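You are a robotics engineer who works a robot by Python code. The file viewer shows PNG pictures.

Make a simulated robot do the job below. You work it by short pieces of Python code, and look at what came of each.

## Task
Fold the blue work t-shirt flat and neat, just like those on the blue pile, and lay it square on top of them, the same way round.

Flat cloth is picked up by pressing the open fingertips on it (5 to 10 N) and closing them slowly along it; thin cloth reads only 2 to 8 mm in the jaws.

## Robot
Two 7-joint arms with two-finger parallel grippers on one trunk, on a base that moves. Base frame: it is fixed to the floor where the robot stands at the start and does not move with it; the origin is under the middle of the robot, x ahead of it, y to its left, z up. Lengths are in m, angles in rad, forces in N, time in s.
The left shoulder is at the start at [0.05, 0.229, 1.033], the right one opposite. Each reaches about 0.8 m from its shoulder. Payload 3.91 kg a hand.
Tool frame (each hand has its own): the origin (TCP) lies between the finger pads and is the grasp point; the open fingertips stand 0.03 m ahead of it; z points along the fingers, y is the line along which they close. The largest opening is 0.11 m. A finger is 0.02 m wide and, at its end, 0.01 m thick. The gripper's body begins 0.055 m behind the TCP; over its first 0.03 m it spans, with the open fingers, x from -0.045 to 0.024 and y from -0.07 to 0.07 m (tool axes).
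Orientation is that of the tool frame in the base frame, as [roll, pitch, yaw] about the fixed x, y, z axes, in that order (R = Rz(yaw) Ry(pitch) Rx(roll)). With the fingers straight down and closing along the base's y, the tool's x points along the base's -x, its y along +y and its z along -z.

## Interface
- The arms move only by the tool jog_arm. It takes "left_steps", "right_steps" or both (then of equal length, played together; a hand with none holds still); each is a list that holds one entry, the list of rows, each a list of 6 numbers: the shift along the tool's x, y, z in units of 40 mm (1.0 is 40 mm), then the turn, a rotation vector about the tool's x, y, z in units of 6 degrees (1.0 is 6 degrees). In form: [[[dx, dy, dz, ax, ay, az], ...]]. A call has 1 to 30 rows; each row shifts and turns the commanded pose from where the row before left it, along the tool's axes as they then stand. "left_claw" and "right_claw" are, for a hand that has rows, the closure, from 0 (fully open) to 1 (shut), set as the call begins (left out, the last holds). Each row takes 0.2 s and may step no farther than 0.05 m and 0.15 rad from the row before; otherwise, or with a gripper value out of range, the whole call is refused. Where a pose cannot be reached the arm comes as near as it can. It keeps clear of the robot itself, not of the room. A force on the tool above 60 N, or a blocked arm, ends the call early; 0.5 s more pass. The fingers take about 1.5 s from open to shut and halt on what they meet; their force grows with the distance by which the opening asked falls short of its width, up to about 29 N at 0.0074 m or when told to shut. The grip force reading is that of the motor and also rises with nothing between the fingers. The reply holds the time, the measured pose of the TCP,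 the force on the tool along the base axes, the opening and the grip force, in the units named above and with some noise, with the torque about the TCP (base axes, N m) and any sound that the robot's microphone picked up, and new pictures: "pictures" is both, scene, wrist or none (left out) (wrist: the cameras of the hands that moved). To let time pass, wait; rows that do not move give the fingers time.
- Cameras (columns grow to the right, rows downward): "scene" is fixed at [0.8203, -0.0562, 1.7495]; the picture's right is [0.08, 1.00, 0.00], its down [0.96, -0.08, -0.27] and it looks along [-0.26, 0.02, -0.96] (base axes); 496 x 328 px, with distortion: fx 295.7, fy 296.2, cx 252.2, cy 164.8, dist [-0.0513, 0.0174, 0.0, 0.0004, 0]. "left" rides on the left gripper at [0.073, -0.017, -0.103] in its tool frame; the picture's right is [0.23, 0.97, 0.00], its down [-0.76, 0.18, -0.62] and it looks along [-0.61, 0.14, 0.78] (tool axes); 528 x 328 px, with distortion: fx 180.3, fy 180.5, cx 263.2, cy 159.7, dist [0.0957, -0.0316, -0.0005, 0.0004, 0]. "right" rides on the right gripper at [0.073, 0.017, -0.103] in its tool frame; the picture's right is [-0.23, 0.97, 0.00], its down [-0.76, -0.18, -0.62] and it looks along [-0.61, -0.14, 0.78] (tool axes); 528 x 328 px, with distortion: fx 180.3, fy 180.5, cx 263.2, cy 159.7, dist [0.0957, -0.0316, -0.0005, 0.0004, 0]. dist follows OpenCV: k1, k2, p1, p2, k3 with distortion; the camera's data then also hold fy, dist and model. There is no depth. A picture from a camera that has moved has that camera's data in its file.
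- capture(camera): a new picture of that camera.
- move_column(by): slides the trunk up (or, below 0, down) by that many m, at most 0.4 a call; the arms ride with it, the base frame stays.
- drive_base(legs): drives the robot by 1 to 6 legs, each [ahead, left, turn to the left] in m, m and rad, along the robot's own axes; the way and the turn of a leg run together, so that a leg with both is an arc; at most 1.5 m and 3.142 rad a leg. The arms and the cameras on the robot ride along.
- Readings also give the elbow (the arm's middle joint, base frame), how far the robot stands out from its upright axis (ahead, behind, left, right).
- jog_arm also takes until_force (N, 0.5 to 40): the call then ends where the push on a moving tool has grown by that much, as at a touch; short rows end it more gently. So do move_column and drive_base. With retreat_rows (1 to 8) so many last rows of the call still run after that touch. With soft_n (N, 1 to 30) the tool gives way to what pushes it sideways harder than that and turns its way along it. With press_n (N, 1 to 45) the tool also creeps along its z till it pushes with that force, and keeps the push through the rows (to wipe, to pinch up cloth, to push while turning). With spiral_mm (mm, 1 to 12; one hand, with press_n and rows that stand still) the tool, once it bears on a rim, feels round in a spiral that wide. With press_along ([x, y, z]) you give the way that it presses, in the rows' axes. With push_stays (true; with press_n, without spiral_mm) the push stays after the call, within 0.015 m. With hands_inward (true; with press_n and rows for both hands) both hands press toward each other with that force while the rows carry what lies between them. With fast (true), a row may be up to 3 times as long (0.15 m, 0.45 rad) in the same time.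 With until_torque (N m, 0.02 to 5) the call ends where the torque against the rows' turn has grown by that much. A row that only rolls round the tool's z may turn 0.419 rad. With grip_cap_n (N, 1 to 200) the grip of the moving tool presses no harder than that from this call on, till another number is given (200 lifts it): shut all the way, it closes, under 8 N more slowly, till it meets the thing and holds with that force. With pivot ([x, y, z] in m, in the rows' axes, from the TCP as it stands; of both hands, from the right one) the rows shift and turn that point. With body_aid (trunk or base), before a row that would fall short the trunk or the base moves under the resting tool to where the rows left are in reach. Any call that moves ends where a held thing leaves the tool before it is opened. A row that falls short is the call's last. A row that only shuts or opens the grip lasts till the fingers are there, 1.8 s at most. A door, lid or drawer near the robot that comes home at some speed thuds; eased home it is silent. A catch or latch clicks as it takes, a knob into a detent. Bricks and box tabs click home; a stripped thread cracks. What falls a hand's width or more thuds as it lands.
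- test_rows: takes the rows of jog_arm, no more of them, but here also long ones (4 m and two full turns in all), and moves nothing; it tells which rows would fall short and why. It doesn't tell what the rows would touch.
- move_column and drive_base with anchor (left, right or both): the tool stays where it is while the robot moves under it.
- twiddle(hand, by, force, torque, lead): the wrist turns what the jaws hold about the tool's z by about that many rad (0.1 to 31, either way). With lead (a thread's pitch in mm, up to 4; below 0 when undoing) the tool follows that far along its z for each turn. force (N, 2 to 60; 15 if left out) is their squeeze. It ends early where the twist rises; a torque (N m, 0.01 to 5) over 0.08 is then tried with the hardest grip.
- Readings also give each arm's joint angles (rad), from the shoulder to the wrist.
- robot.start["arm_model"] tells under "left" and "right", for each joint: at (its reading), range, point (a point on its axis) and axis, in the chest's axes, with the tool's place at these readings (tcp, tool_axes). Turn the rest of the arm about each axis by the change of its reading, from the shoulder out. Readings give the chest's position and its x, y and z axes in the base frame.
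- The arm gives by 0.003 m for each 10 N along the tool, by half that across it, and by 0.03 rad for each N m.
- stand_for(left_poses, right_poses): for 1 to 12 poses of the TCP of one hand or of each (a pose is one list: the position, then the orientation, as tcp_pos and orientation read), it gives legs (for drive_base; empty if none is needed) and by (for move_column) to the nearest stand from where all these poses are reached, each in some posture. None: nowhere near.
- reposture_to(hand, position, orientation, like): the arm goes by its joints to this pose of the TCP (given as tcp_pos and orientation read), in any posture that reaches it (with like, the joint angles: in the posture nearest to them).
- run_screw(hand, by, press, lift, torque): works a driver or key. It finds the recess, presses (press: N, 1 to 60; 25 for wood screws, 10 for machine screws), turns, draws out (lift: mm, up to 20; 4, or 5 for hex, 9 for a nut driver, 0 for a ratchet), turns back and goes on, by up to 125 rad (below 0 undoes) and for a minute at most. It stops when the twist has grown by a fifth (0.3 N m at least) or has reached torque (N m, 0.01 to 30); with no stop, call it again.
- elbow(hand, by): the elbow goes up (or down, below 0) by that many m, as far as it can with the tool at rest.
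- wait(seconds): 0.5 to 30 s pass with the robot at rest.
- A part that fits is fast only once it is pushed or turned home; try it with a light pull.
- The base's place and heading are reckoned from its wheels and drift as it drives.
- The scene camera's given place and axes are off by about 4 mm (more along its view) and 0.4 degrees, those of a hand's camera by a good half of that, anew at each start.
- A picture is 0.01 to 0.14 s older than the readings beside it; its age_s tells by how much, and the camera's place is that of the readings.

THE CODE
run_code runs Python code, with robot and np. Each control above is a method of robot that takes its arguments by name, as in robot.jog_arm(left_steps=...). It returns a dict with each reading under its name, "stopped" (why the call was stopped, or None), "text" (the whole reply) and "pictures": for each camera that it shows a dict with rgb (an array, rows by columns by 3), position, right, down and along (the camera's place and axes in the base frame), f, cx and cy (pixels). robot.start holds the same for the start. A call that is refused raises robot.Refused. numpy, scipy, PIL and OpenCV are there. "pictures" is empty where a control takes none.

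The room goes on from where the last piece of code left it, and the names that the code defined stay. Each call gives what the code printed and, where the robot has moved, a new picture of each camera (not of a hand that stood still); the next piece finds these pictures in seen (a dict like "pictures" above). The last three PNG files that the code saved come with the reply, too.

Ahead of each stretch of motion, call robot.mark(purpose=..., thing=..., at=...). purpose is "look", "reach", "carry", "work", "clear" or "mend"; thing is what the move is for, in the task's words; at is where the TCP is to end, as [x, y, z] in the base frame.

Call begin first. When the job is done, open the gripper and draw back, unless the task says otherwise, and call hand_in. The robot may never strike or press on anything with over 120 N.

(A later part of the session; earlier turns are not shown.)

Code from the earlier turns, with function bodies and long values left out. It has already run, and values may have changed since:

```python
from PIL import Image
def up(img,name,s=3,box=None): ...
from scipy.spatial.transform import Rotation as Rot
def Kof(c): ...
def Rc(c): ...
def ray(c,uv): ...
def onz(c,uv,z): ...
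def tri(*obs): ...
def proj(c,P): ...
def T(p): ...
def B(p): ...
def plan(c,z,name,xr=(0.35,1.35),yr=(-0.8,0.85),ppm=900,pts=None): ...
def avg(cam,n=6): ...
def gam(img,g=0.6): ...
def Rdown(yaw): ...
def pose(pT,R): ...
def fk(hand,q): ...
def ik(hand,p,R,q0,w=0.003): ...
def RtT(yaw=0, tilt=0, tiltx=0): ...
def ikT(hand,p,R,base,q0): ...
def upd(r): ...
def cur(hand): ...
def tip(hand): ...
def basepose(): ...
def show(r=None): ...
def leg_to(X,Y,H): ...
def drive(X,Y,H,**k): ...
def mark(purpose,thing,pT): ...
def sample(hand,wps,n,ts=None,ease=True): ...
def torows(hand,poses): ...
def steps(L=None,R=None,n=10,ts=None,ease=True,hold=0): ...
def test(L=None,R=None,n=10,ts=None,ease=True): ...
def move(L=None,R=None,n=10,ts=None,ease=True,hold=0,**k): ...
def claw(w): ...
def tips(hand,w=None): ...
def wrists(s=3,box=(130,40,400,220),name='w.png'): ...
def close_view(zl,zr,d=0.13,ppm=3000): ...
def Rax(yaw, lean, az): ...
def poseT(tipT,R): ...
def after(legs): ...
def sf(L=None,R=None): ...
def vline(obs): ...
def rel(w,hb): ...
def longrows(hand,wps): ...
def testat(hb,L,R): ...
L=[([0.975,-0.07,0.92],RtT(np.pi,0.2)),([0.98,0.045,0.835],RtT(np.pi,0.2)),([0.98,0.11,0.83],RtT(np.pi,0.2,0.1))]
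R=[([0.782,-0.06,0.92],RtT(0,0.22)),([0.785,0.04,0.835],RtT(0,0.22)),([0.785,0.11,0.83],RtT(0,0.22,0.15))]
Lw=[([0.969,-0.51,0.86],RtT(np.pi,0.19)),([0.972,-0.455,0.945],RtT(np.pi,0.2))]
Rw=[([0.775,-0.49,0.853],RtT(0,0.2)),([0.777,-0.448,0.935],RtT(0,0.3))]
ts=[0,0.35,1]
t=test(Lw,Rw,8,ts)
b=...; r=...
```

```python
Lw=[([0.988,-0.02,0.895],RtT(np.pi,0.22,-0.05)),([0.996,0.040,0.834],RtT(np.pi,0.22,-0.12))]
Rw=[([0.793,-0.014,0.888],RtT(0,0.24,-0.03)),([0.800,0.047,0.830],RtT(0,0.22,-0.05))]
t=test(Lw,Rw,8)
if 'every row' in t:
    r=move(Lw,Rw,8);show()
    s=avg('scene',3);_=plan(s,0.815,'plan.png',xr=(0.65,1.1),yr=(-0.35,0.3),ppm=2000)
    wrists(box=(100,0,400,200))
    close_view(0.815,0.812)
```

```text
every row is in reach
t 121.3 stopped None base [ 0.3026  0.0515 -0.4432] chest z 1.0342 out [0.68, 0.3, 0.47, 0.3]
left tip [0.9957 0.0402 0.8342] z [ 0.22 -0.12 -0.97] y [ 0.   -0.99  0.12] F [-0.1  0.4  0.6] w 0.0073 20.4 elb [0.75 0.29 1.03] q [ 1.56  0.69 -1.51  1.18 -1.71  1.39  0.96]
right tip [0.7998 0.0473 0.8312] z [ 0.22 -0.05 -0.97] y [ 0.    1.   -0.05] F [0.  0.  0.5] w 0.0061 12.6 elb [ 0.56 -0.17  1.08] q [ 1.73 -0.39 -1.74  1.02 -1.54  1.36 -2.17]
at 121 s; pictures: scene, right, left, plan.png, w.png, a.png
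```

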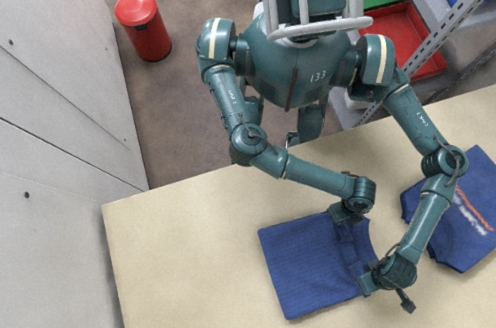

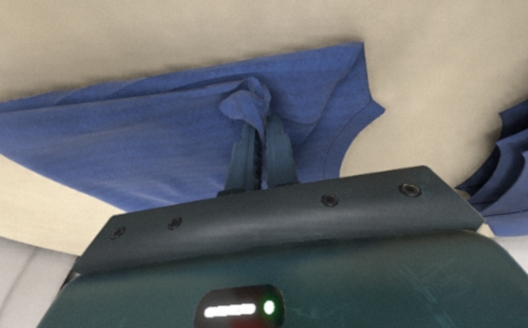

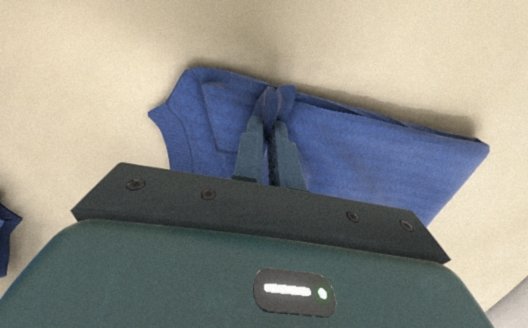

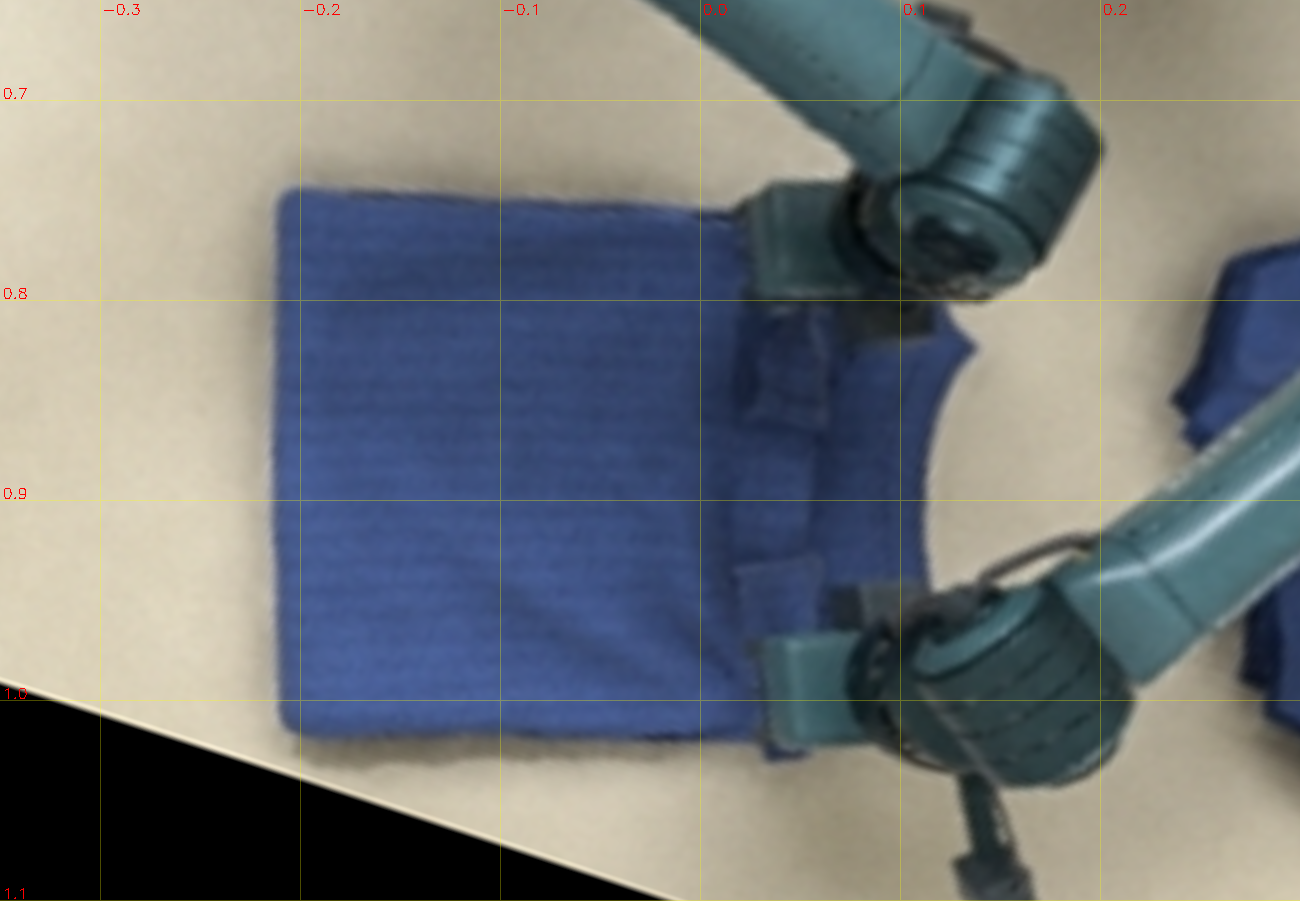

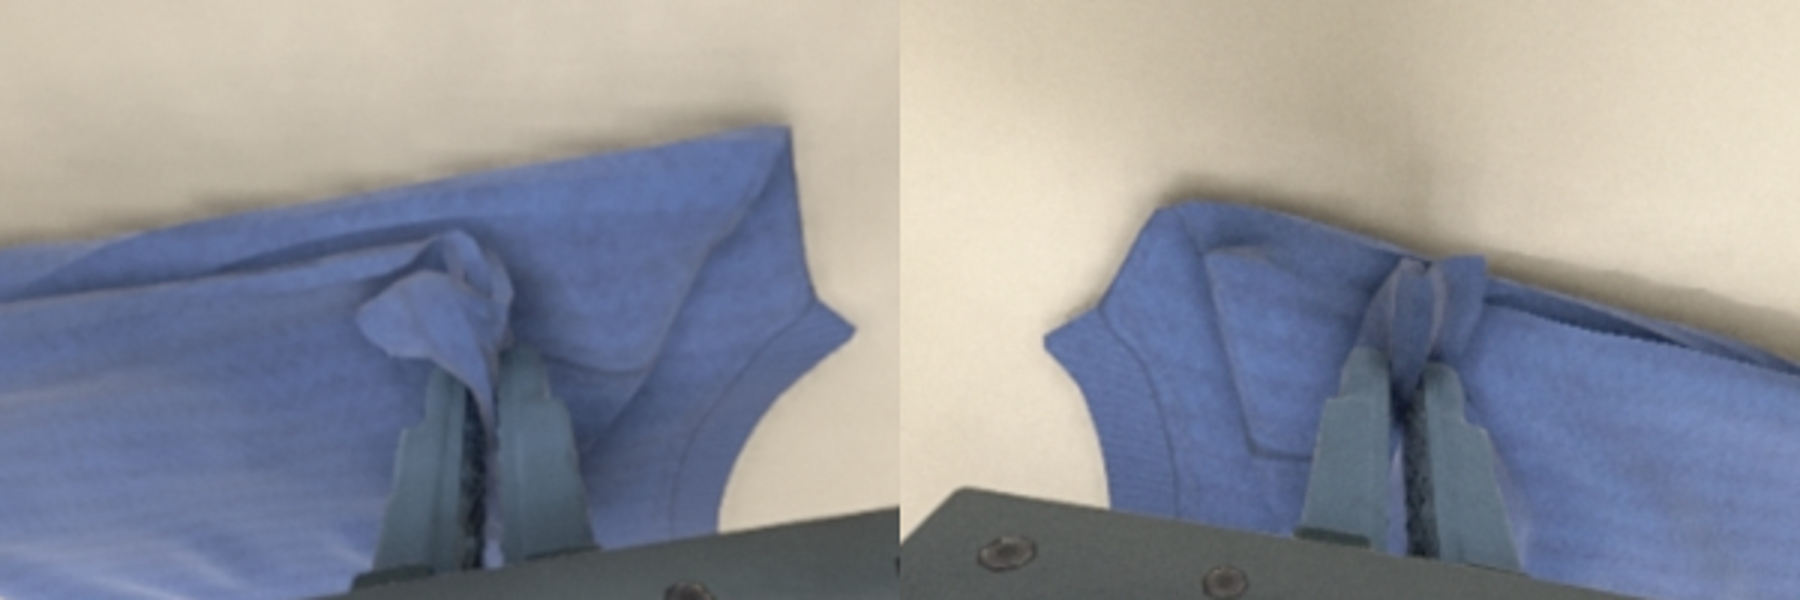

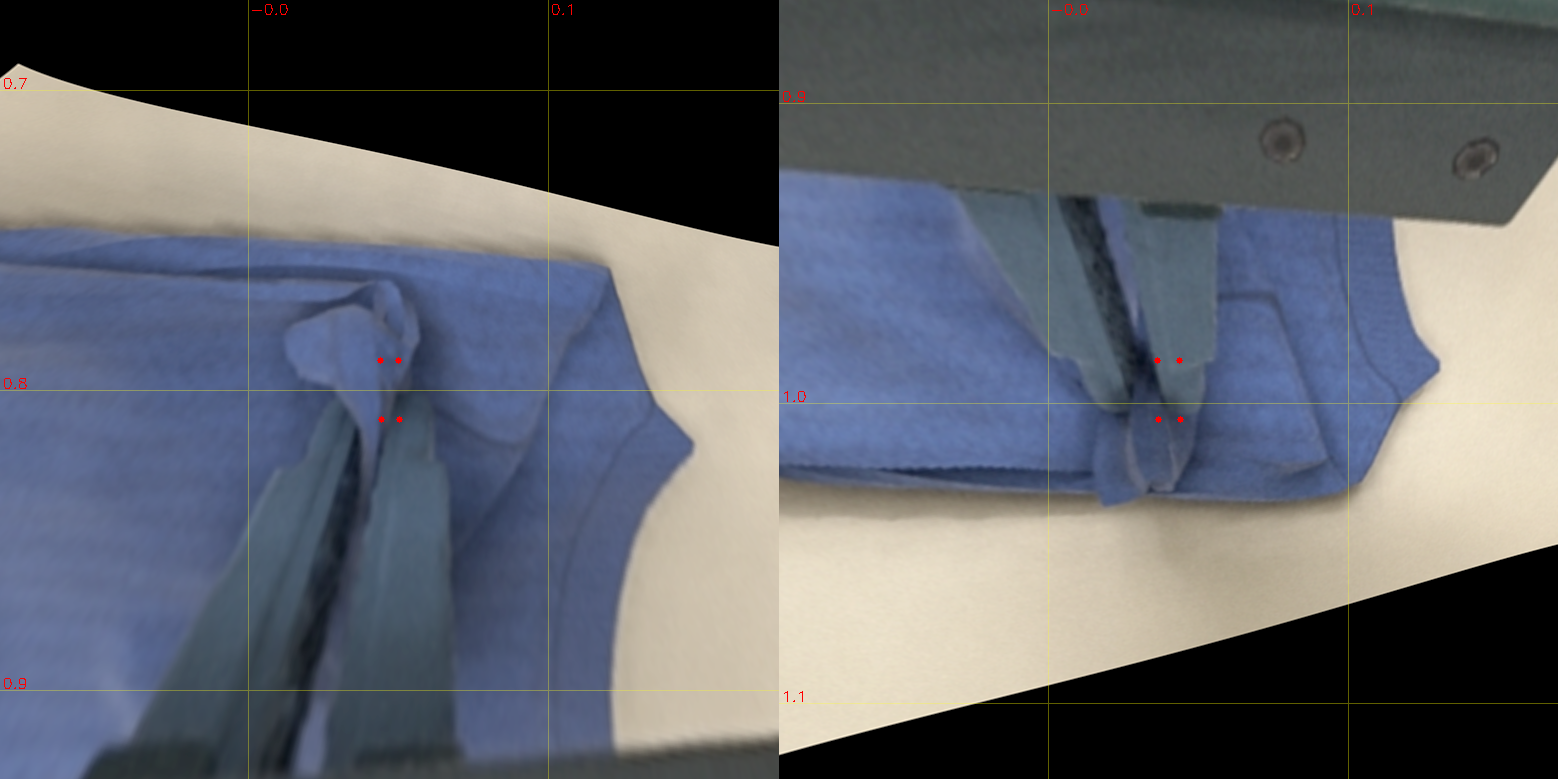

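```python
mark('clear','blue work t-shirt',[0.9,0.12,0.86])
Lw=[([0.996,0.054,0.8325],RtT(np.pi,0.22,-0.1)),([0.997,0.112,0.8315],RtT(np.pi,0.22,-0.05))]
Rw=[([0.800,0.062,0.830],RtT(0,0.25,0.0)),([0.800,0.122,0.832],RtT(0,0.33,0.17))]
ts=[0,0.42,1]
t=test(Lw,Rw,10,ts)
if 'every row' in t:
    r=move(Lw,Rw,10,ts,left_claw=claw(0.034),right_claw=claw(0.034),hold=1);show()
    s=avg('scene',3);_=plan(s,0.815,'plan.png',xr=(0.65,1.1),yr=(-0.35,0.3),ppm=2000)
    wrists(box=(100,0,400,200))
```

```text
right hand would fall short: row 10 (row 10: joint 2 at its end (1 is at the shoulder); short by 0.007 m and 0.017 rad; no clear posture reaches the last pose from here; it does with the base 0.071 m ahead and 0.071 to the left; it does with the tool turned by [0.14, 0.209, 0.087] rad about the base axes; with body_aid the robot looks for a place from which the rows are in reach)
at 121 s; pictures: scene
```

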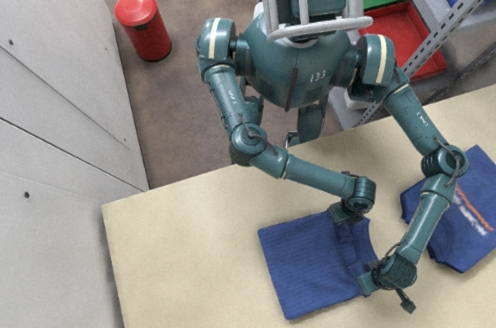

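```python
Rw=[([0.800,0.062,0.830],RtT(0,0.25,0.02)),([0.800,0.120,0.833],RtT(0,0.35,0.23))]
t=test(Lw,Rw,10,ts)
if 'every row' in t:
    r=move(Lw,Rw,10,ts,left_claw=claw(0.034),right_claw=claw(0.034),hold=1);show()
    s=avg('scene',3);_=plan(s,0.815,'plan.png',xr=(0.65,1.1),yr=(-0.35,0.3),ppm=2000)
    wrists(box=(100,0,400,200))
```

```text
every row is in reach
t 123.9 stopped None base [ 0.3026  0.0515 -0.4432] chest z 1.0341 out [0.65, 0.3, 0.5, 0.3]
left tip [0.9968 0.1114 0.8315] z [ 0.22 -0.05 -0.97] y [-0.   -1.    0.05] F [0.4 0.6 0.2] w 0.0343 0.0 elb [0.74 0.34 1.03] q [ 1.57  0.84 -1.52  1.27 -1.73  1.43  0.88]
right tip [0.7995 0.1205 0.8327] z [ 0.34  0.21 -0.92] y [-0.    0.97  0.22] F [0.1 0.3 0. ] w 0.0342 0.1 elb [ 0.56 -0.18  1.06] q [ 1.68 -0.37 -1.69  1.14 -1.63  1.11 -1.99]
at 124 s; pictures: scene, right, left, plan.png, w.png
```

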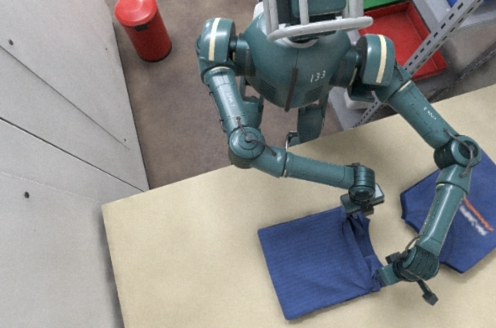

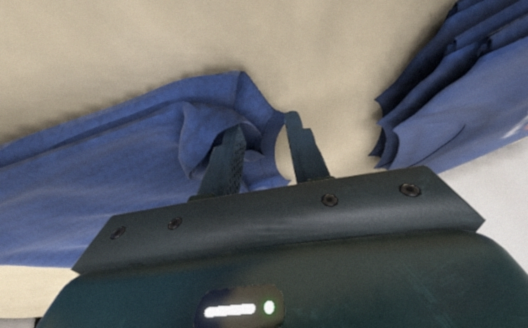

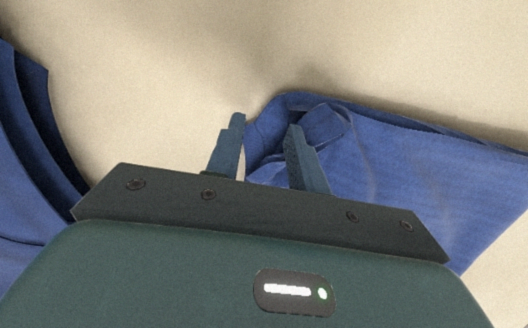

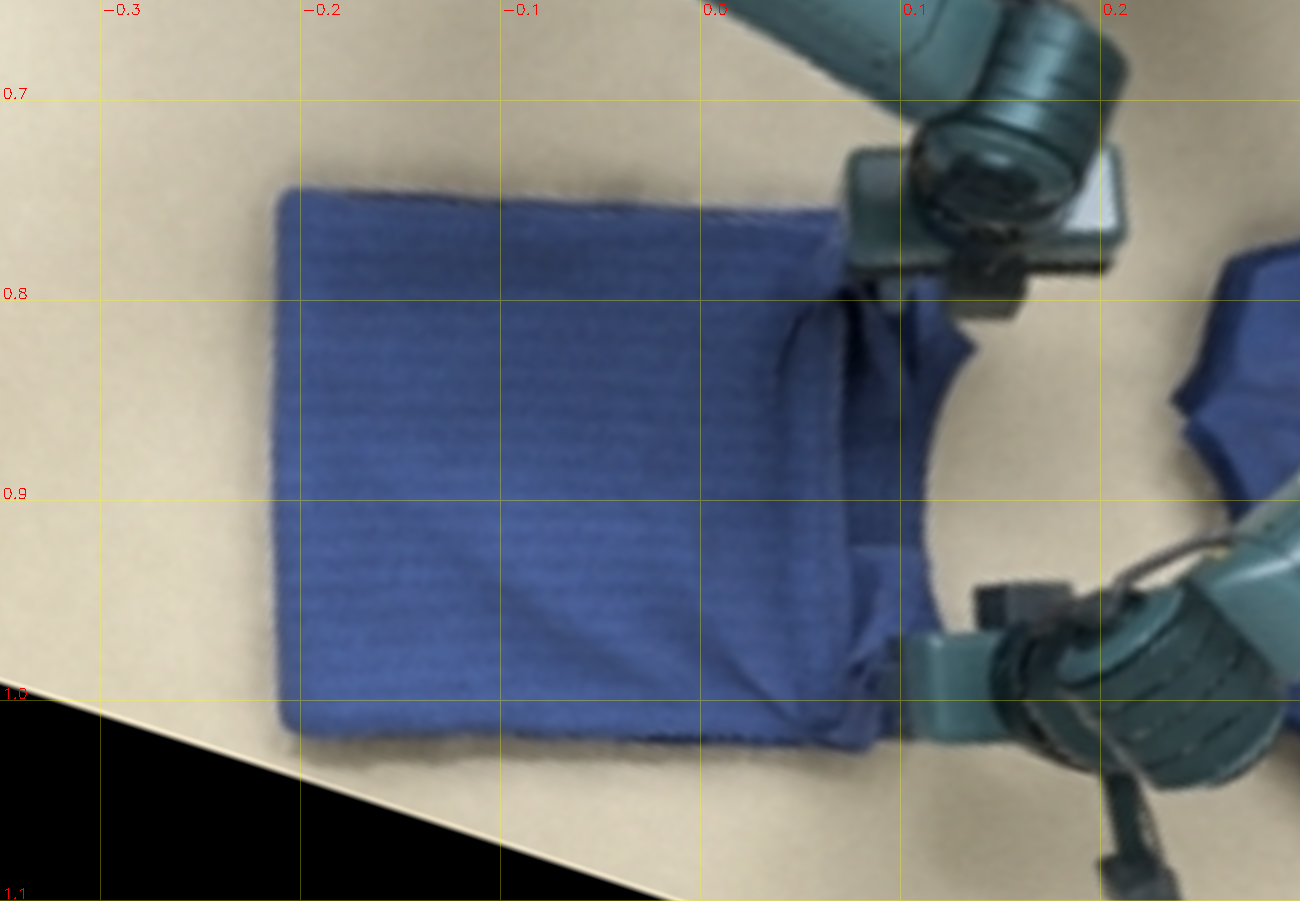

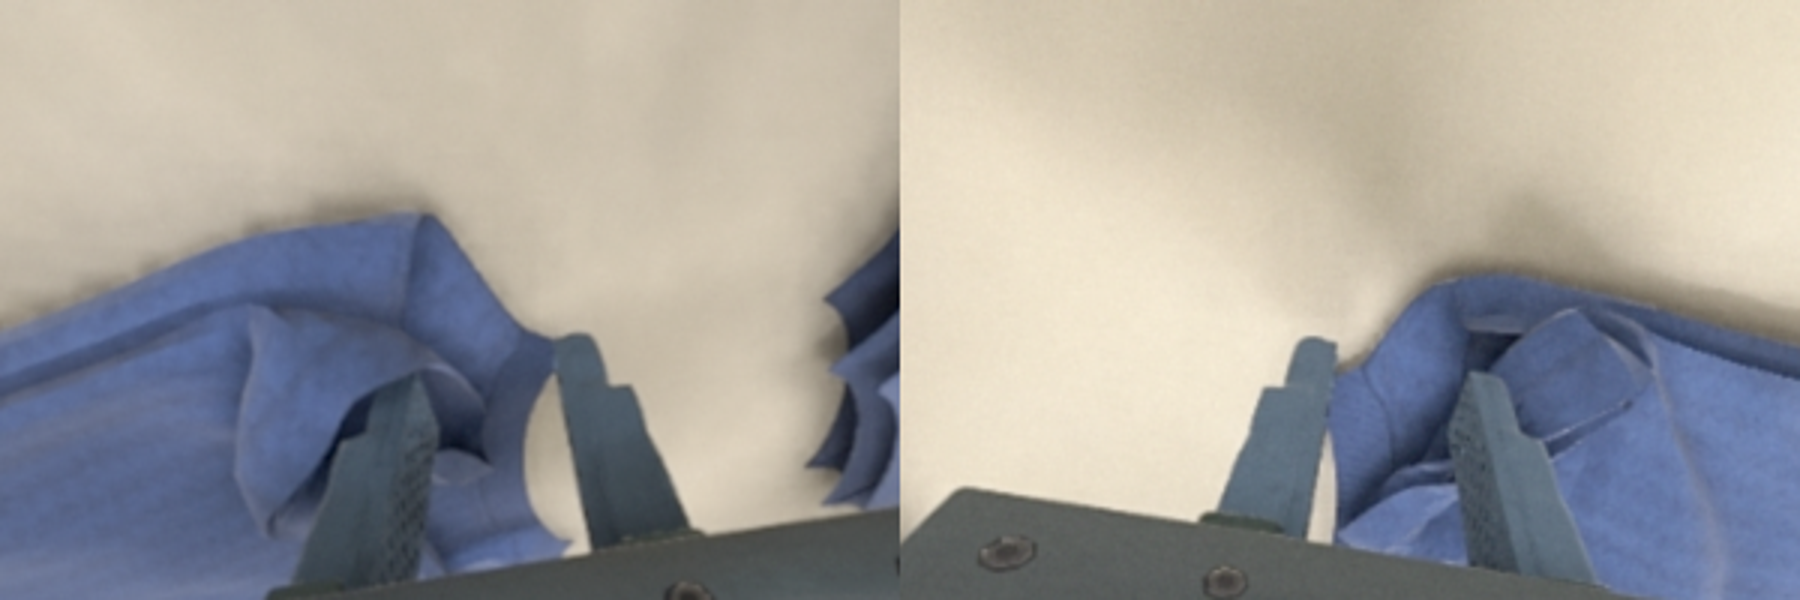

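```python
s=avg('scene',8);up(gam(s['rgb'],0.7),'c.png',10,(310,180,420,310))
up(gam(avg('right',6)['rgb'],0.7),'a.png',7,(120,50,330,200))
up(gam(avg('left',6)['rgb'],0.7),'b.png',7,(200,60,420,210))
```

```text
at 124 s; pictures: c.png, a.png, b.png
```

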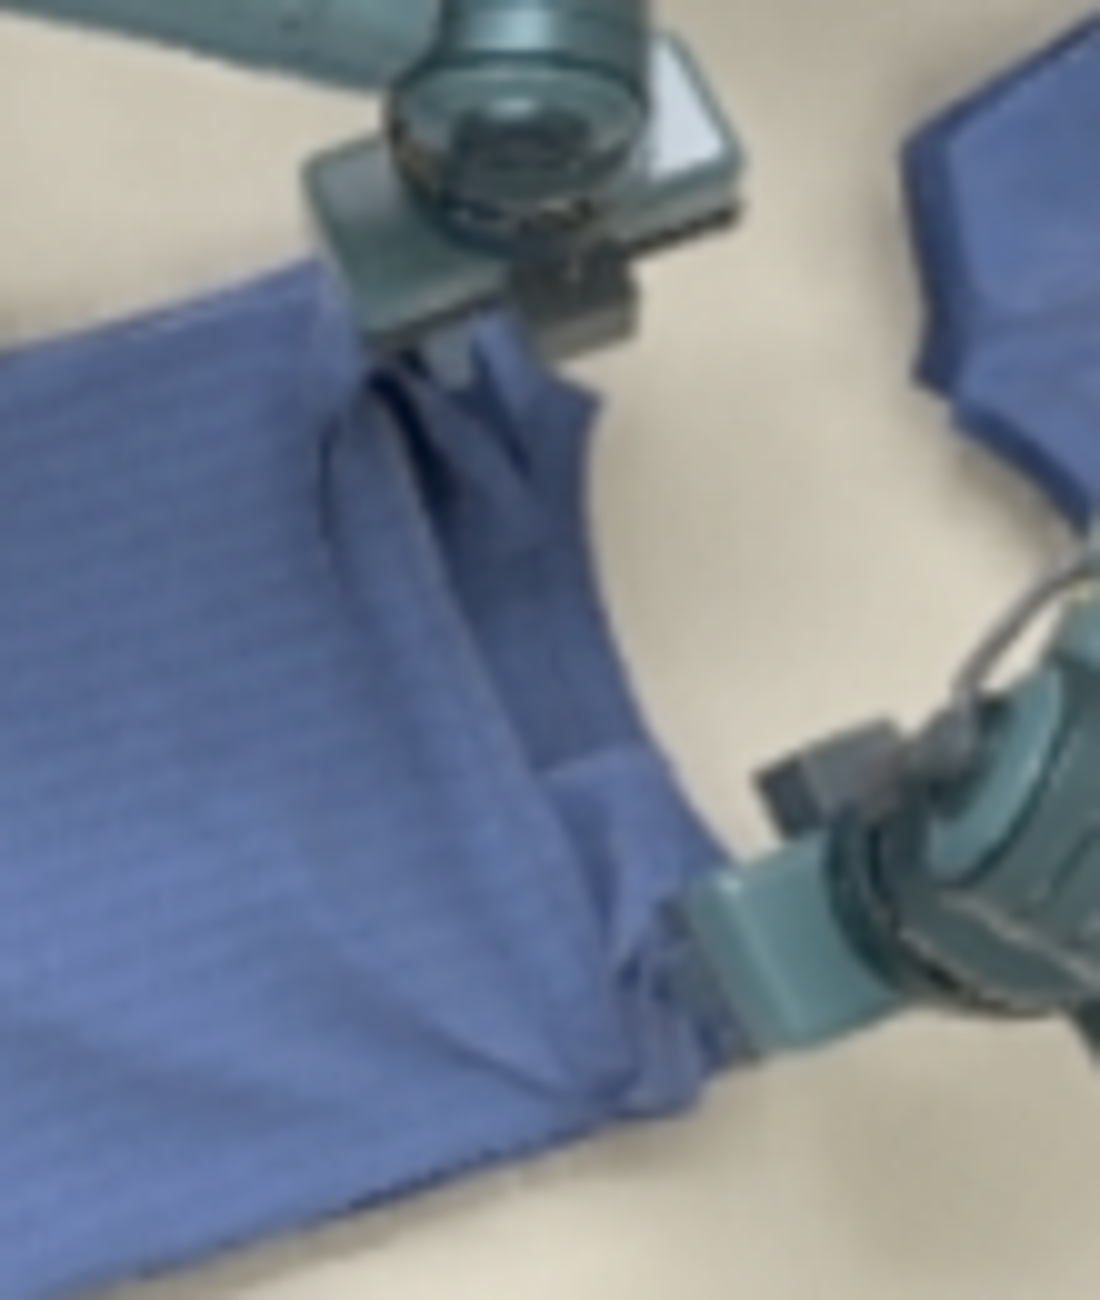

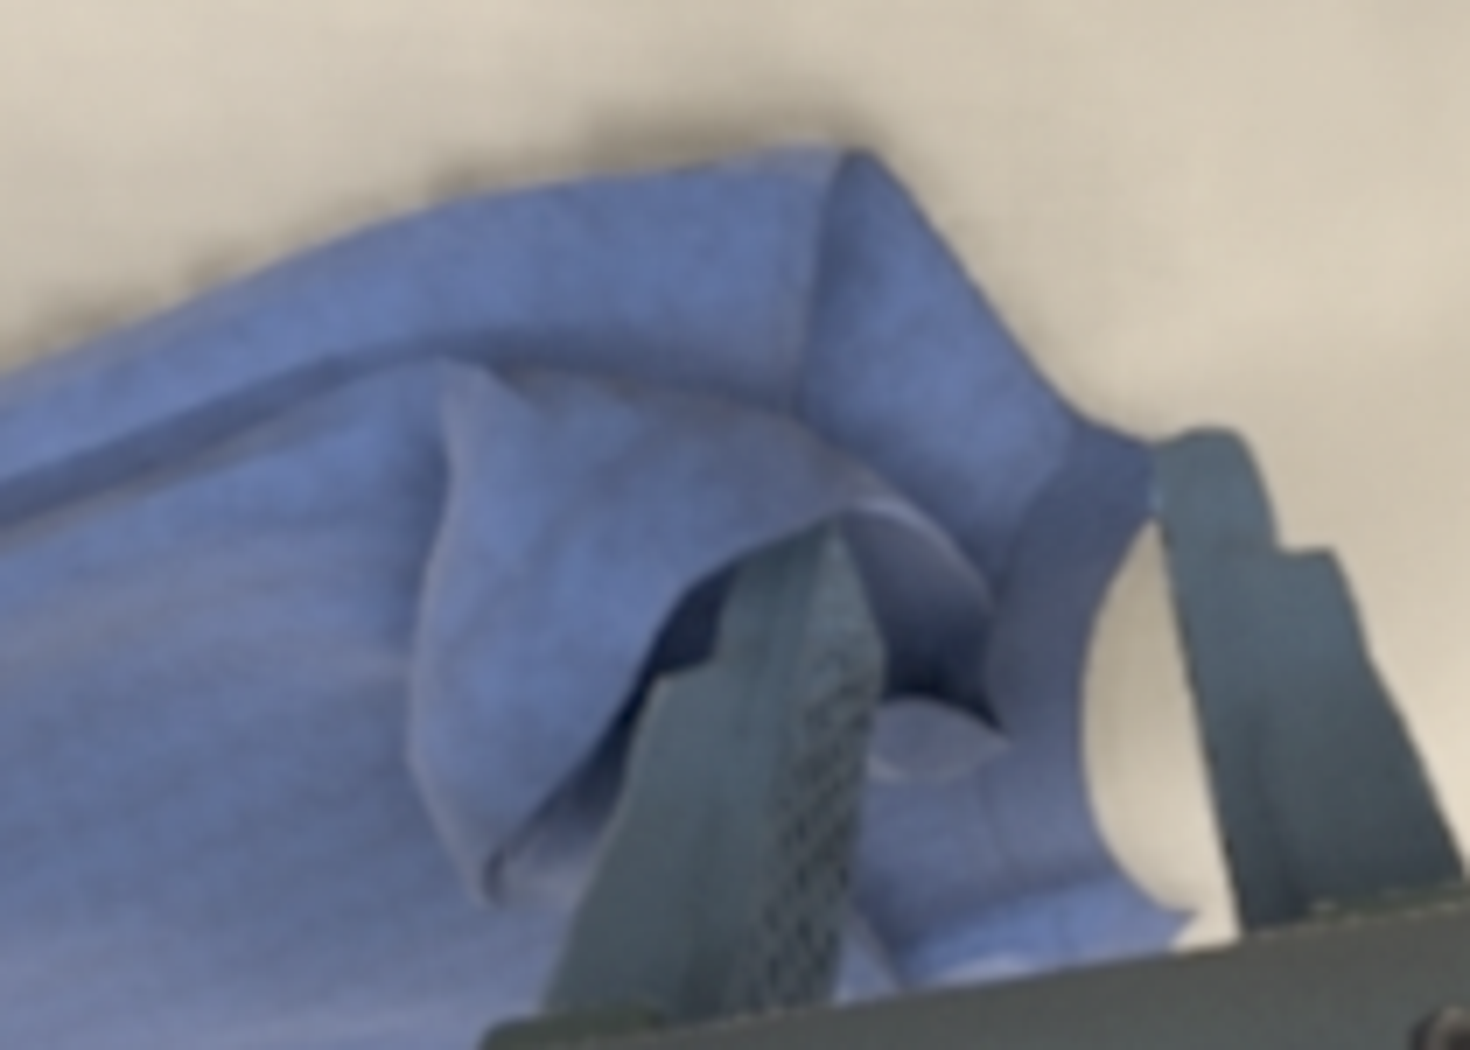

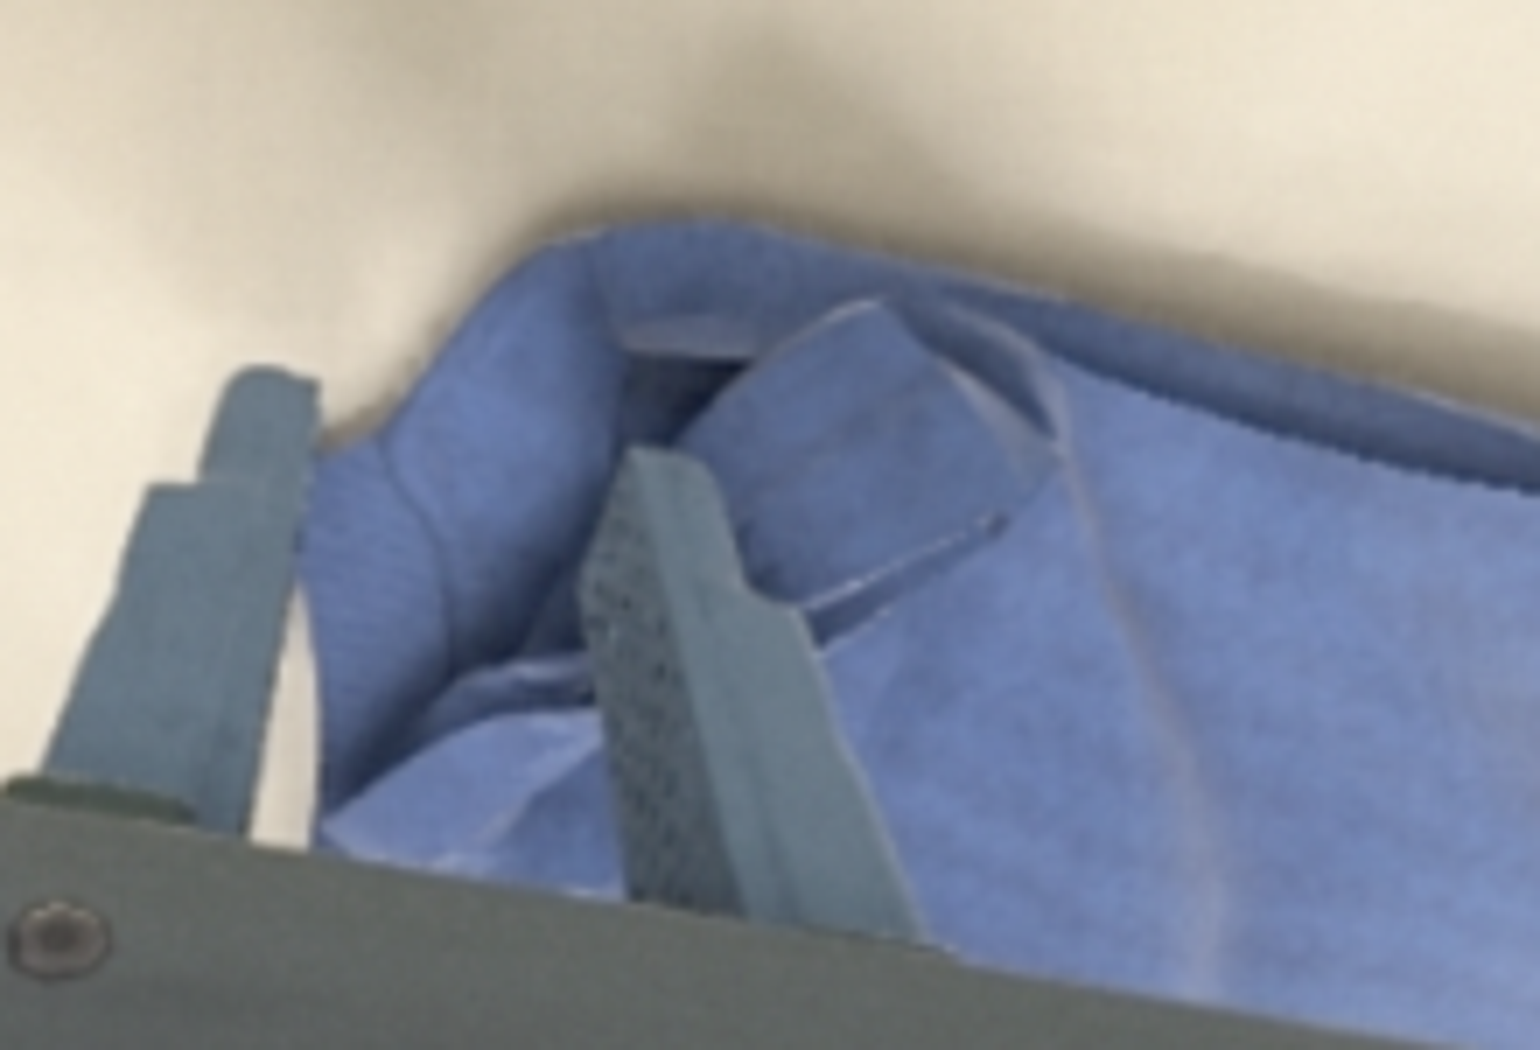

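```python
PC=np.array([0.9185,0.292,0]);PA=np.array([-0.225,0.974,0]);PA/=np.linalg.norm(PA);PW=np.array([PA[1],-PA[0],0]);PY=np.arctan2(PW[1],PW[0])
def pp(s,u,z): return PC+s*PA+u*PW+[0,0,z]
def RP(yaw,lw,la,rot=None):
    # lw: lean toward +w about the closing line, la: lean toward +a ; rot: turn of the whole about z
    return Rot.from_euler('z',PY if rot is None else rot).as_matrix()@RtT(yaw,lw,la)
res=set()
for X in (1.02,1.05,1.07,1.08,1.09,1.1,1.11,1.12):
    for Y in (-0.2,0.0):
        x=sf(None,[([X,Y,0.83],RtT(np.pi))])
        print(X,Y,x)
for lw,la in ((0.3,0.3),(0.4,0.4),(0.5,0.5),(0.55,0.65),(0.6,0.8)):
    print(lw,la,'Rfar',sf([(pp(0.29,-0.089,0.88),RP(0,lw*0.8,la))],[(pp(0.29,0.089,0.88),RP(np.pi,lw,la))]),
          'Lfar',sf([(pp(0.29,0.089,0.88),RP(np.pi,0.35,0))],[(pp(0.29,-0.089,0.88),RP(0,0.3,la))]))
```

```text
1.02 -0.2 (array([ 0.306, -0.116,  1.128]), 0.0)
1.02 0.0 (array([0.303, 0.052, 1.128]), 0.0)
1.05 -0.2 (array([ 0.306, -0.116,  1.128]), 0.0)
1.05 0.0 (array([0.303, 0.052, 1.128]), 0.0)
1.07 -0.2 (array([ 0.306, -0.116,  1.128]), 0.0)
1.07 0.0 (array([0.303, 0.052, 1.128]), 0.0)
1.08 -0.2 (array([ 0.306, -0.116,  1.128]), 0.0)
1.08 0.0 (array([0.303, 0.052, 1.128]), 0.0)
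1.09 -0.2 (array([ 0.306, -0.116,  1.128]), 0.0)
1.09 0.0 (array([0.303, 0.052, 1.128]), 0.0)
1.1 -0.2 (array([ 0.306, -0.116,  1.128]), 0.0)
1.1 0.0 (array([0.303, 0.052, 1.128]), 0.0)
1.11 -0.2 (array([ 0.306, -0.116,  1.128]), 0.0)
1.11 0.0 (array([0.303, 0.052, 1.128]), 0.0)
1.12 -0.2 None
1.12 0.0 None
0.3 0.3 Rfar None Lfar None
0.4 0.4 Rfar None Lfar None
0.5 0.5 Rfar None Lfar None
0.55 0.65 Rfar None Lfar None
0.6 0.8 Rfar None Lfar None
at 124 s; pictures: scene
```

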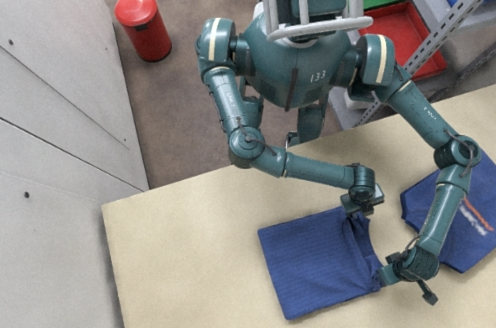

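```python
from scipy.optimize import minimize
LU,LF=0.3107,0.3007
def armgeo(sg,base,tp,zdir,sw):
    bx,by,h,bz=base;Rb=Rot.from_euler('z',h).as_matrix()
    Sh=Rb@np.array([0.05,sg*0.229,0])+[bx,by,bz];W=tp-0.22*zdir;v=W-Sh;D=np.linalg.norm(v);e=v/D
    Dc=min(D,LU+LF-1e-4);x=(LU**2-LF**2+Dc**2)/(2*Dc);hh=np.sqrt(LU**2-x*x)
    o=sg*np.cross([0,0,1],e);o/=np.linalg.norm(o);u_=np.cross(e,o)*sg
    E=Sh+x*e+hh*(np.cos(sw)*o+np.sin(sw)*u_)
    j2=np.arcsin(sg*(Rb.T@(E-Sh))[1]/LU)
    return Sh,E,W,D,j2
def seg(a,b,n=9): return a+np.linspace(0,1,n)[:,None]*(b-a)
def shelf_d(P):
    return np.hypot(np.maximum(P[:,0]-0.38,0),np.maximum(0.49-P[:,1],0)).min()
def evalp(x,far,s,uN=-0.089,uF=0.089,z=0.875):
    bx,by,h,lwN,laN,lwF,laF,swN,swF=x;base=(bx,by,h,1.06)
    sgF=-1 if far=='R' else 1
    tN,tF=pp(s,uN,z),pp(s,uF,z);zN=RP(0,lwN,laN)[:,2];zF=RP(0,lwF,laF)[:,2]
    N=armgeo(-sgF,base,tN,zN,swN);F=armgeo(sgF,base,tF,zF,swF)
    PN=np.vstack([seg(N[0],N[1]),seg(N[1],N[2]),seg(N[2],tN-0.09*zN,4)]);PF=np.vstack([seg(F[0],F[1]),seg(F[1],F[2]),seg(F[2],tF-0.09*zF,4)])
    aa=np.linalg.norm(PN[:,None]-PF[None],axis=2).min()
    return dict(reachN=0.598-N[3],reachF=0.598-F[3],j2N=(N[4]+0.38)*0.3,j2F=(F[4]+0.38)*0.3,shelf=min(shelf_d(PN),shelf_d(PF))-0.105,arms=aa-0.135,table=0.345-0.035*min(abs(h)/0.6,1)-bx),N,F
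for far,x0 in (('R',[0.31,0.08,0.9,0.4,0.5,0.5,0.6,0,0]),('L',[0.33,0.1,0.25,0.3,0.8,0.4,0.1,0,-1.])):
  for s in (0.2,0.25,0.29,0.32):
    f=lambda x:0.4*x[3]**2+x[4]**2+0.4*x[5]**2+x[6]**2+0.01*(x[7]**2+x[8]**2)
    rr=minimize(f,x0,method='SLSQP',constraints={'type':'ineq','fun':lambda x:np.array(list(evalp(x,far,s)[0].values()))},bounds=[(0.2,0.35),(-0.2,0.3),(-0.5,1.5),(-.3,.8),(-.3,1.2),(-.3,.8),(-.3,1.2),(-1.57,1.57),(-1.57,1.57)],options=dict(maxiter=300))
    m,N,F=evalp(rr.x,far,s)
    print(far,s,rr.success,rr.x[:2].round(3),np.degrees(rr.x[2:]).round(0),{k:round(float(v),3) for k,v in m.items()})
```

```text
R 0.2 True [0.31  0.082] [49. 13. -2. 24. 14. 49.  4.] {'reachN': -0.0, 'reachF': -0.0, 'j2N': -0.0, 'j2F': 0.159, 'shelf': -0.0, 'arms': -0.0, 'table': 0.0}
R 0.25 True [0.31  0.091] [ 48.  21.   0.  32.  19. -84.   0.] {'reachN': 0.032, 'reachF': -0.0, 'j2N': -0.0, 'j2F': 0.134, 'shelf': 0.0, 'arms': 0.0, 'table': 0.0}
R 0.29 True [0.31  0.097] [ 47.  25.   8.  35.  30. -90.   2.] {'reachN': 0.045, 'reachF': -0.0, 'j2N': 0.0, 'j2F': 0.125, 'shelf': 0.0, 'arms': -0.0, 'table': 0.0}
R 0.32 True [0.31  0.092] [ 50.  35.  18.  40.  34. -90.   1.] {'reachN': 0.065, 'reachF': -0.0, 'j2N': 0.0, 'j2F': 0.127, 'shelf': -0.0, 'arms': 0.0, 'table': -0.0}
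L 0.2 True [0.333 0.122] [11. 15. 23. 13. -6.  1. 50.] {'reachN': 0.033, 'reachF': 0.005, 'j2N': -0.0, 'j2F': 0.182, 'shelf': 0.0, 'arms': -0.0, 'table': 0.0}
L 0.25 True [0.331 0.127] [13. 14. 33. 17. -4. -0. 90.] {'reachN': 0.028, 'reachF': 0.007, 'j2N': -0.0, 'j2F': 0.143, 'shelf': 0.0, 'arms': -0.0, 'table': -0.0}
L 0.29 True [0.326 0.103] [ 19.   3.  52.  27.  -6.  -3. -90.] {'reachN': 0.004, 'reachF': -0.0, 'j2N': -0.0, 'j2F': 0.148, 'shelf': 0.0, 'arms': -0.0, 'table': 0.0}
L 0.32 True [0.327 0.105] [ 18.  13.  63.  25.   1.  -7. -90.] {'reachN': 0.015, 'reachF': -0.0, 'j2N': -0.0, 'j2F': 0.157, 'shelf': 0.0, 'arms': 0.0, 'table': -0.0}
at 124 s; pictures: none, as the robot has not moved
```

```python
D=np.radians
def testat2(hb,L,R,pre=True):
    Ls=[rel(w,hb) for w in L];Rs=[rel(w,hb) for w in R]
    if pre:
        b=basepose();b0=(0.3,0,0)
        Ls=[(tip('left')+[0,0,0.1],cur('left')[1]),rel(([0.86,0.25,0.95],RtT(np.pi,0.3)),b0)]+Ls
        Rs=[(tip('right')+[-0.03,-0.1,0.1],RtT(-0.3,0.3)),rel(([0.86,-0.2,0.95],RtT(-1.8,0.3)),b0)]+Rs
    return robot.test_rows(left_steps=longrows('left',Ls),right_steps=longrows('right',Rs))['text']
for sp in (0.178,0.195):
  for lwL,lwR in ((25,22),(30,25),(35,25)):
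    L=[([0.882-sp/2,-0.19,0.815],RtT(np.pi,D(lwL),D(12)))];R=[([0.882+sp/2,-0.19,0.815],RtT(np.pi,D(lwR),D(12)))]
    print('pick',sp,lwL,lwR,testat2((0.31,-0.28,D(35)),L,R)[:260])
for sp in (0.178,0.195):
  for lwL,laL,lwR,laR in ((28,8,35,32),(35,10,35,33),(40,12,36,34)):
    L=[(pp(0.28,-sp/2,0.88),RP(np.pi,D(lwL),D(laL)))];R=[(pp(0.28,sp/2,0.88),RP(np.pi,D(lwR),D(laR)))]
    print('end',sp,lwL,laL,lwR,laR,testat2((0.31,0.095,D(47)),L,R)[:260])
```

```text
pick 0.178 25 22 every row is in reach
pick 0.178 30 25 every row is in reach
pick 0.178 35 25 every row is in reach
pick 0.195 25 22 every row is in reach
pick 0.195 30 25 every row is in reach
pick 0.195 35 25 every row is in reach
end 0.178 28 8 35 32 every row is in reach
end 0.178 35 10 35 33 every row is in reach
end 0.178 40 12 36 34 every row is in reach
end 0.195 28 8 35 32 every row is in reach
end 0.195 35 10 35 33 every row is in reach
end 0.195 40 12 36 34 every row is in reach
at 124 s; pictures: scene
```

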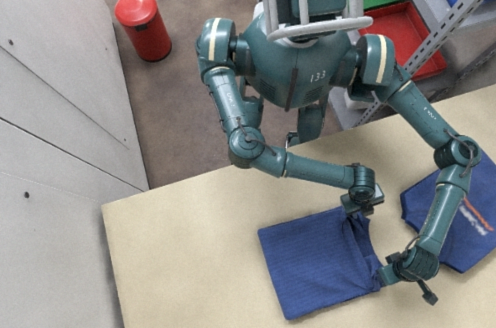

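```python
pl=tip('left');pr=tip('right')
Lw=[(pl+[0,0.008,0.025],RtT(np.pi,0.24,-0.03)),([0.98,0.09,0.91],RtT(np.pi,0.28,0.0)),([0.95,0.04,0.94],RtT(np.pi-0.1,0.3,0.0))]
Rw=[(pr+[-0.002,0.003,0.025],RtT(0,0.36,0.26)),([0.78,0.06,0.91],RtT(-0.15,0.33,0.18)),([0.75,-0.03,0.94],RtT(-0.5,0.3,0.1))]
ts=[0,0.25,0.62,1]
t=test(Lw,Rw,9,ts)
if 'every row' in t:
    r=move(Lw,Rw,9,ts,left_claw=claw(0.044),right_claw=claw(0.044));show()
    s=avg('scene',6);up(gam(s['rgb'],0.7),'c.png',8,(250,180,420,328))
    up(gam(avg('right',4)['rgb'],0.7),'a.png',3,(0,0,528,220))
    up(gam(avg('left',4)['rgb'],0.7),'b.png',3,(0,0,528,220))
```

```text
every row is in reach
t 126.3 stopped None base [ 0.3026  0.0515 -0.4432] chest z 1.0341 out [0.64, 0.3, 0.48, 0.3]
left tip [0.9506 0.0402 0.9406] z [ 0.29 -0.   -0.96] y [-0.1  -0.99 -0.03] F [0.3 0.4 0.2] w 0.0442 0.1 elb [0.75 0.3  1.08] q [ 1.75  0.7  -1.48  1.38 -1.74  1.67  1.  ]
right tip [ 0.75   -0.0303  0.9398] z [ 0.3   0.1  -0.95] y [0.46 0.86 0.23] F [-0.1  0.6  0. ] w 0.0442 0.0 elb [ 0.52 -0.3   1.13] q [ 1.89  0.06 -1.56  1.54 -1.47  1.37 -1.56]
at 126 s; pictures: scene, right, left, c.png, a.png, b.png
```

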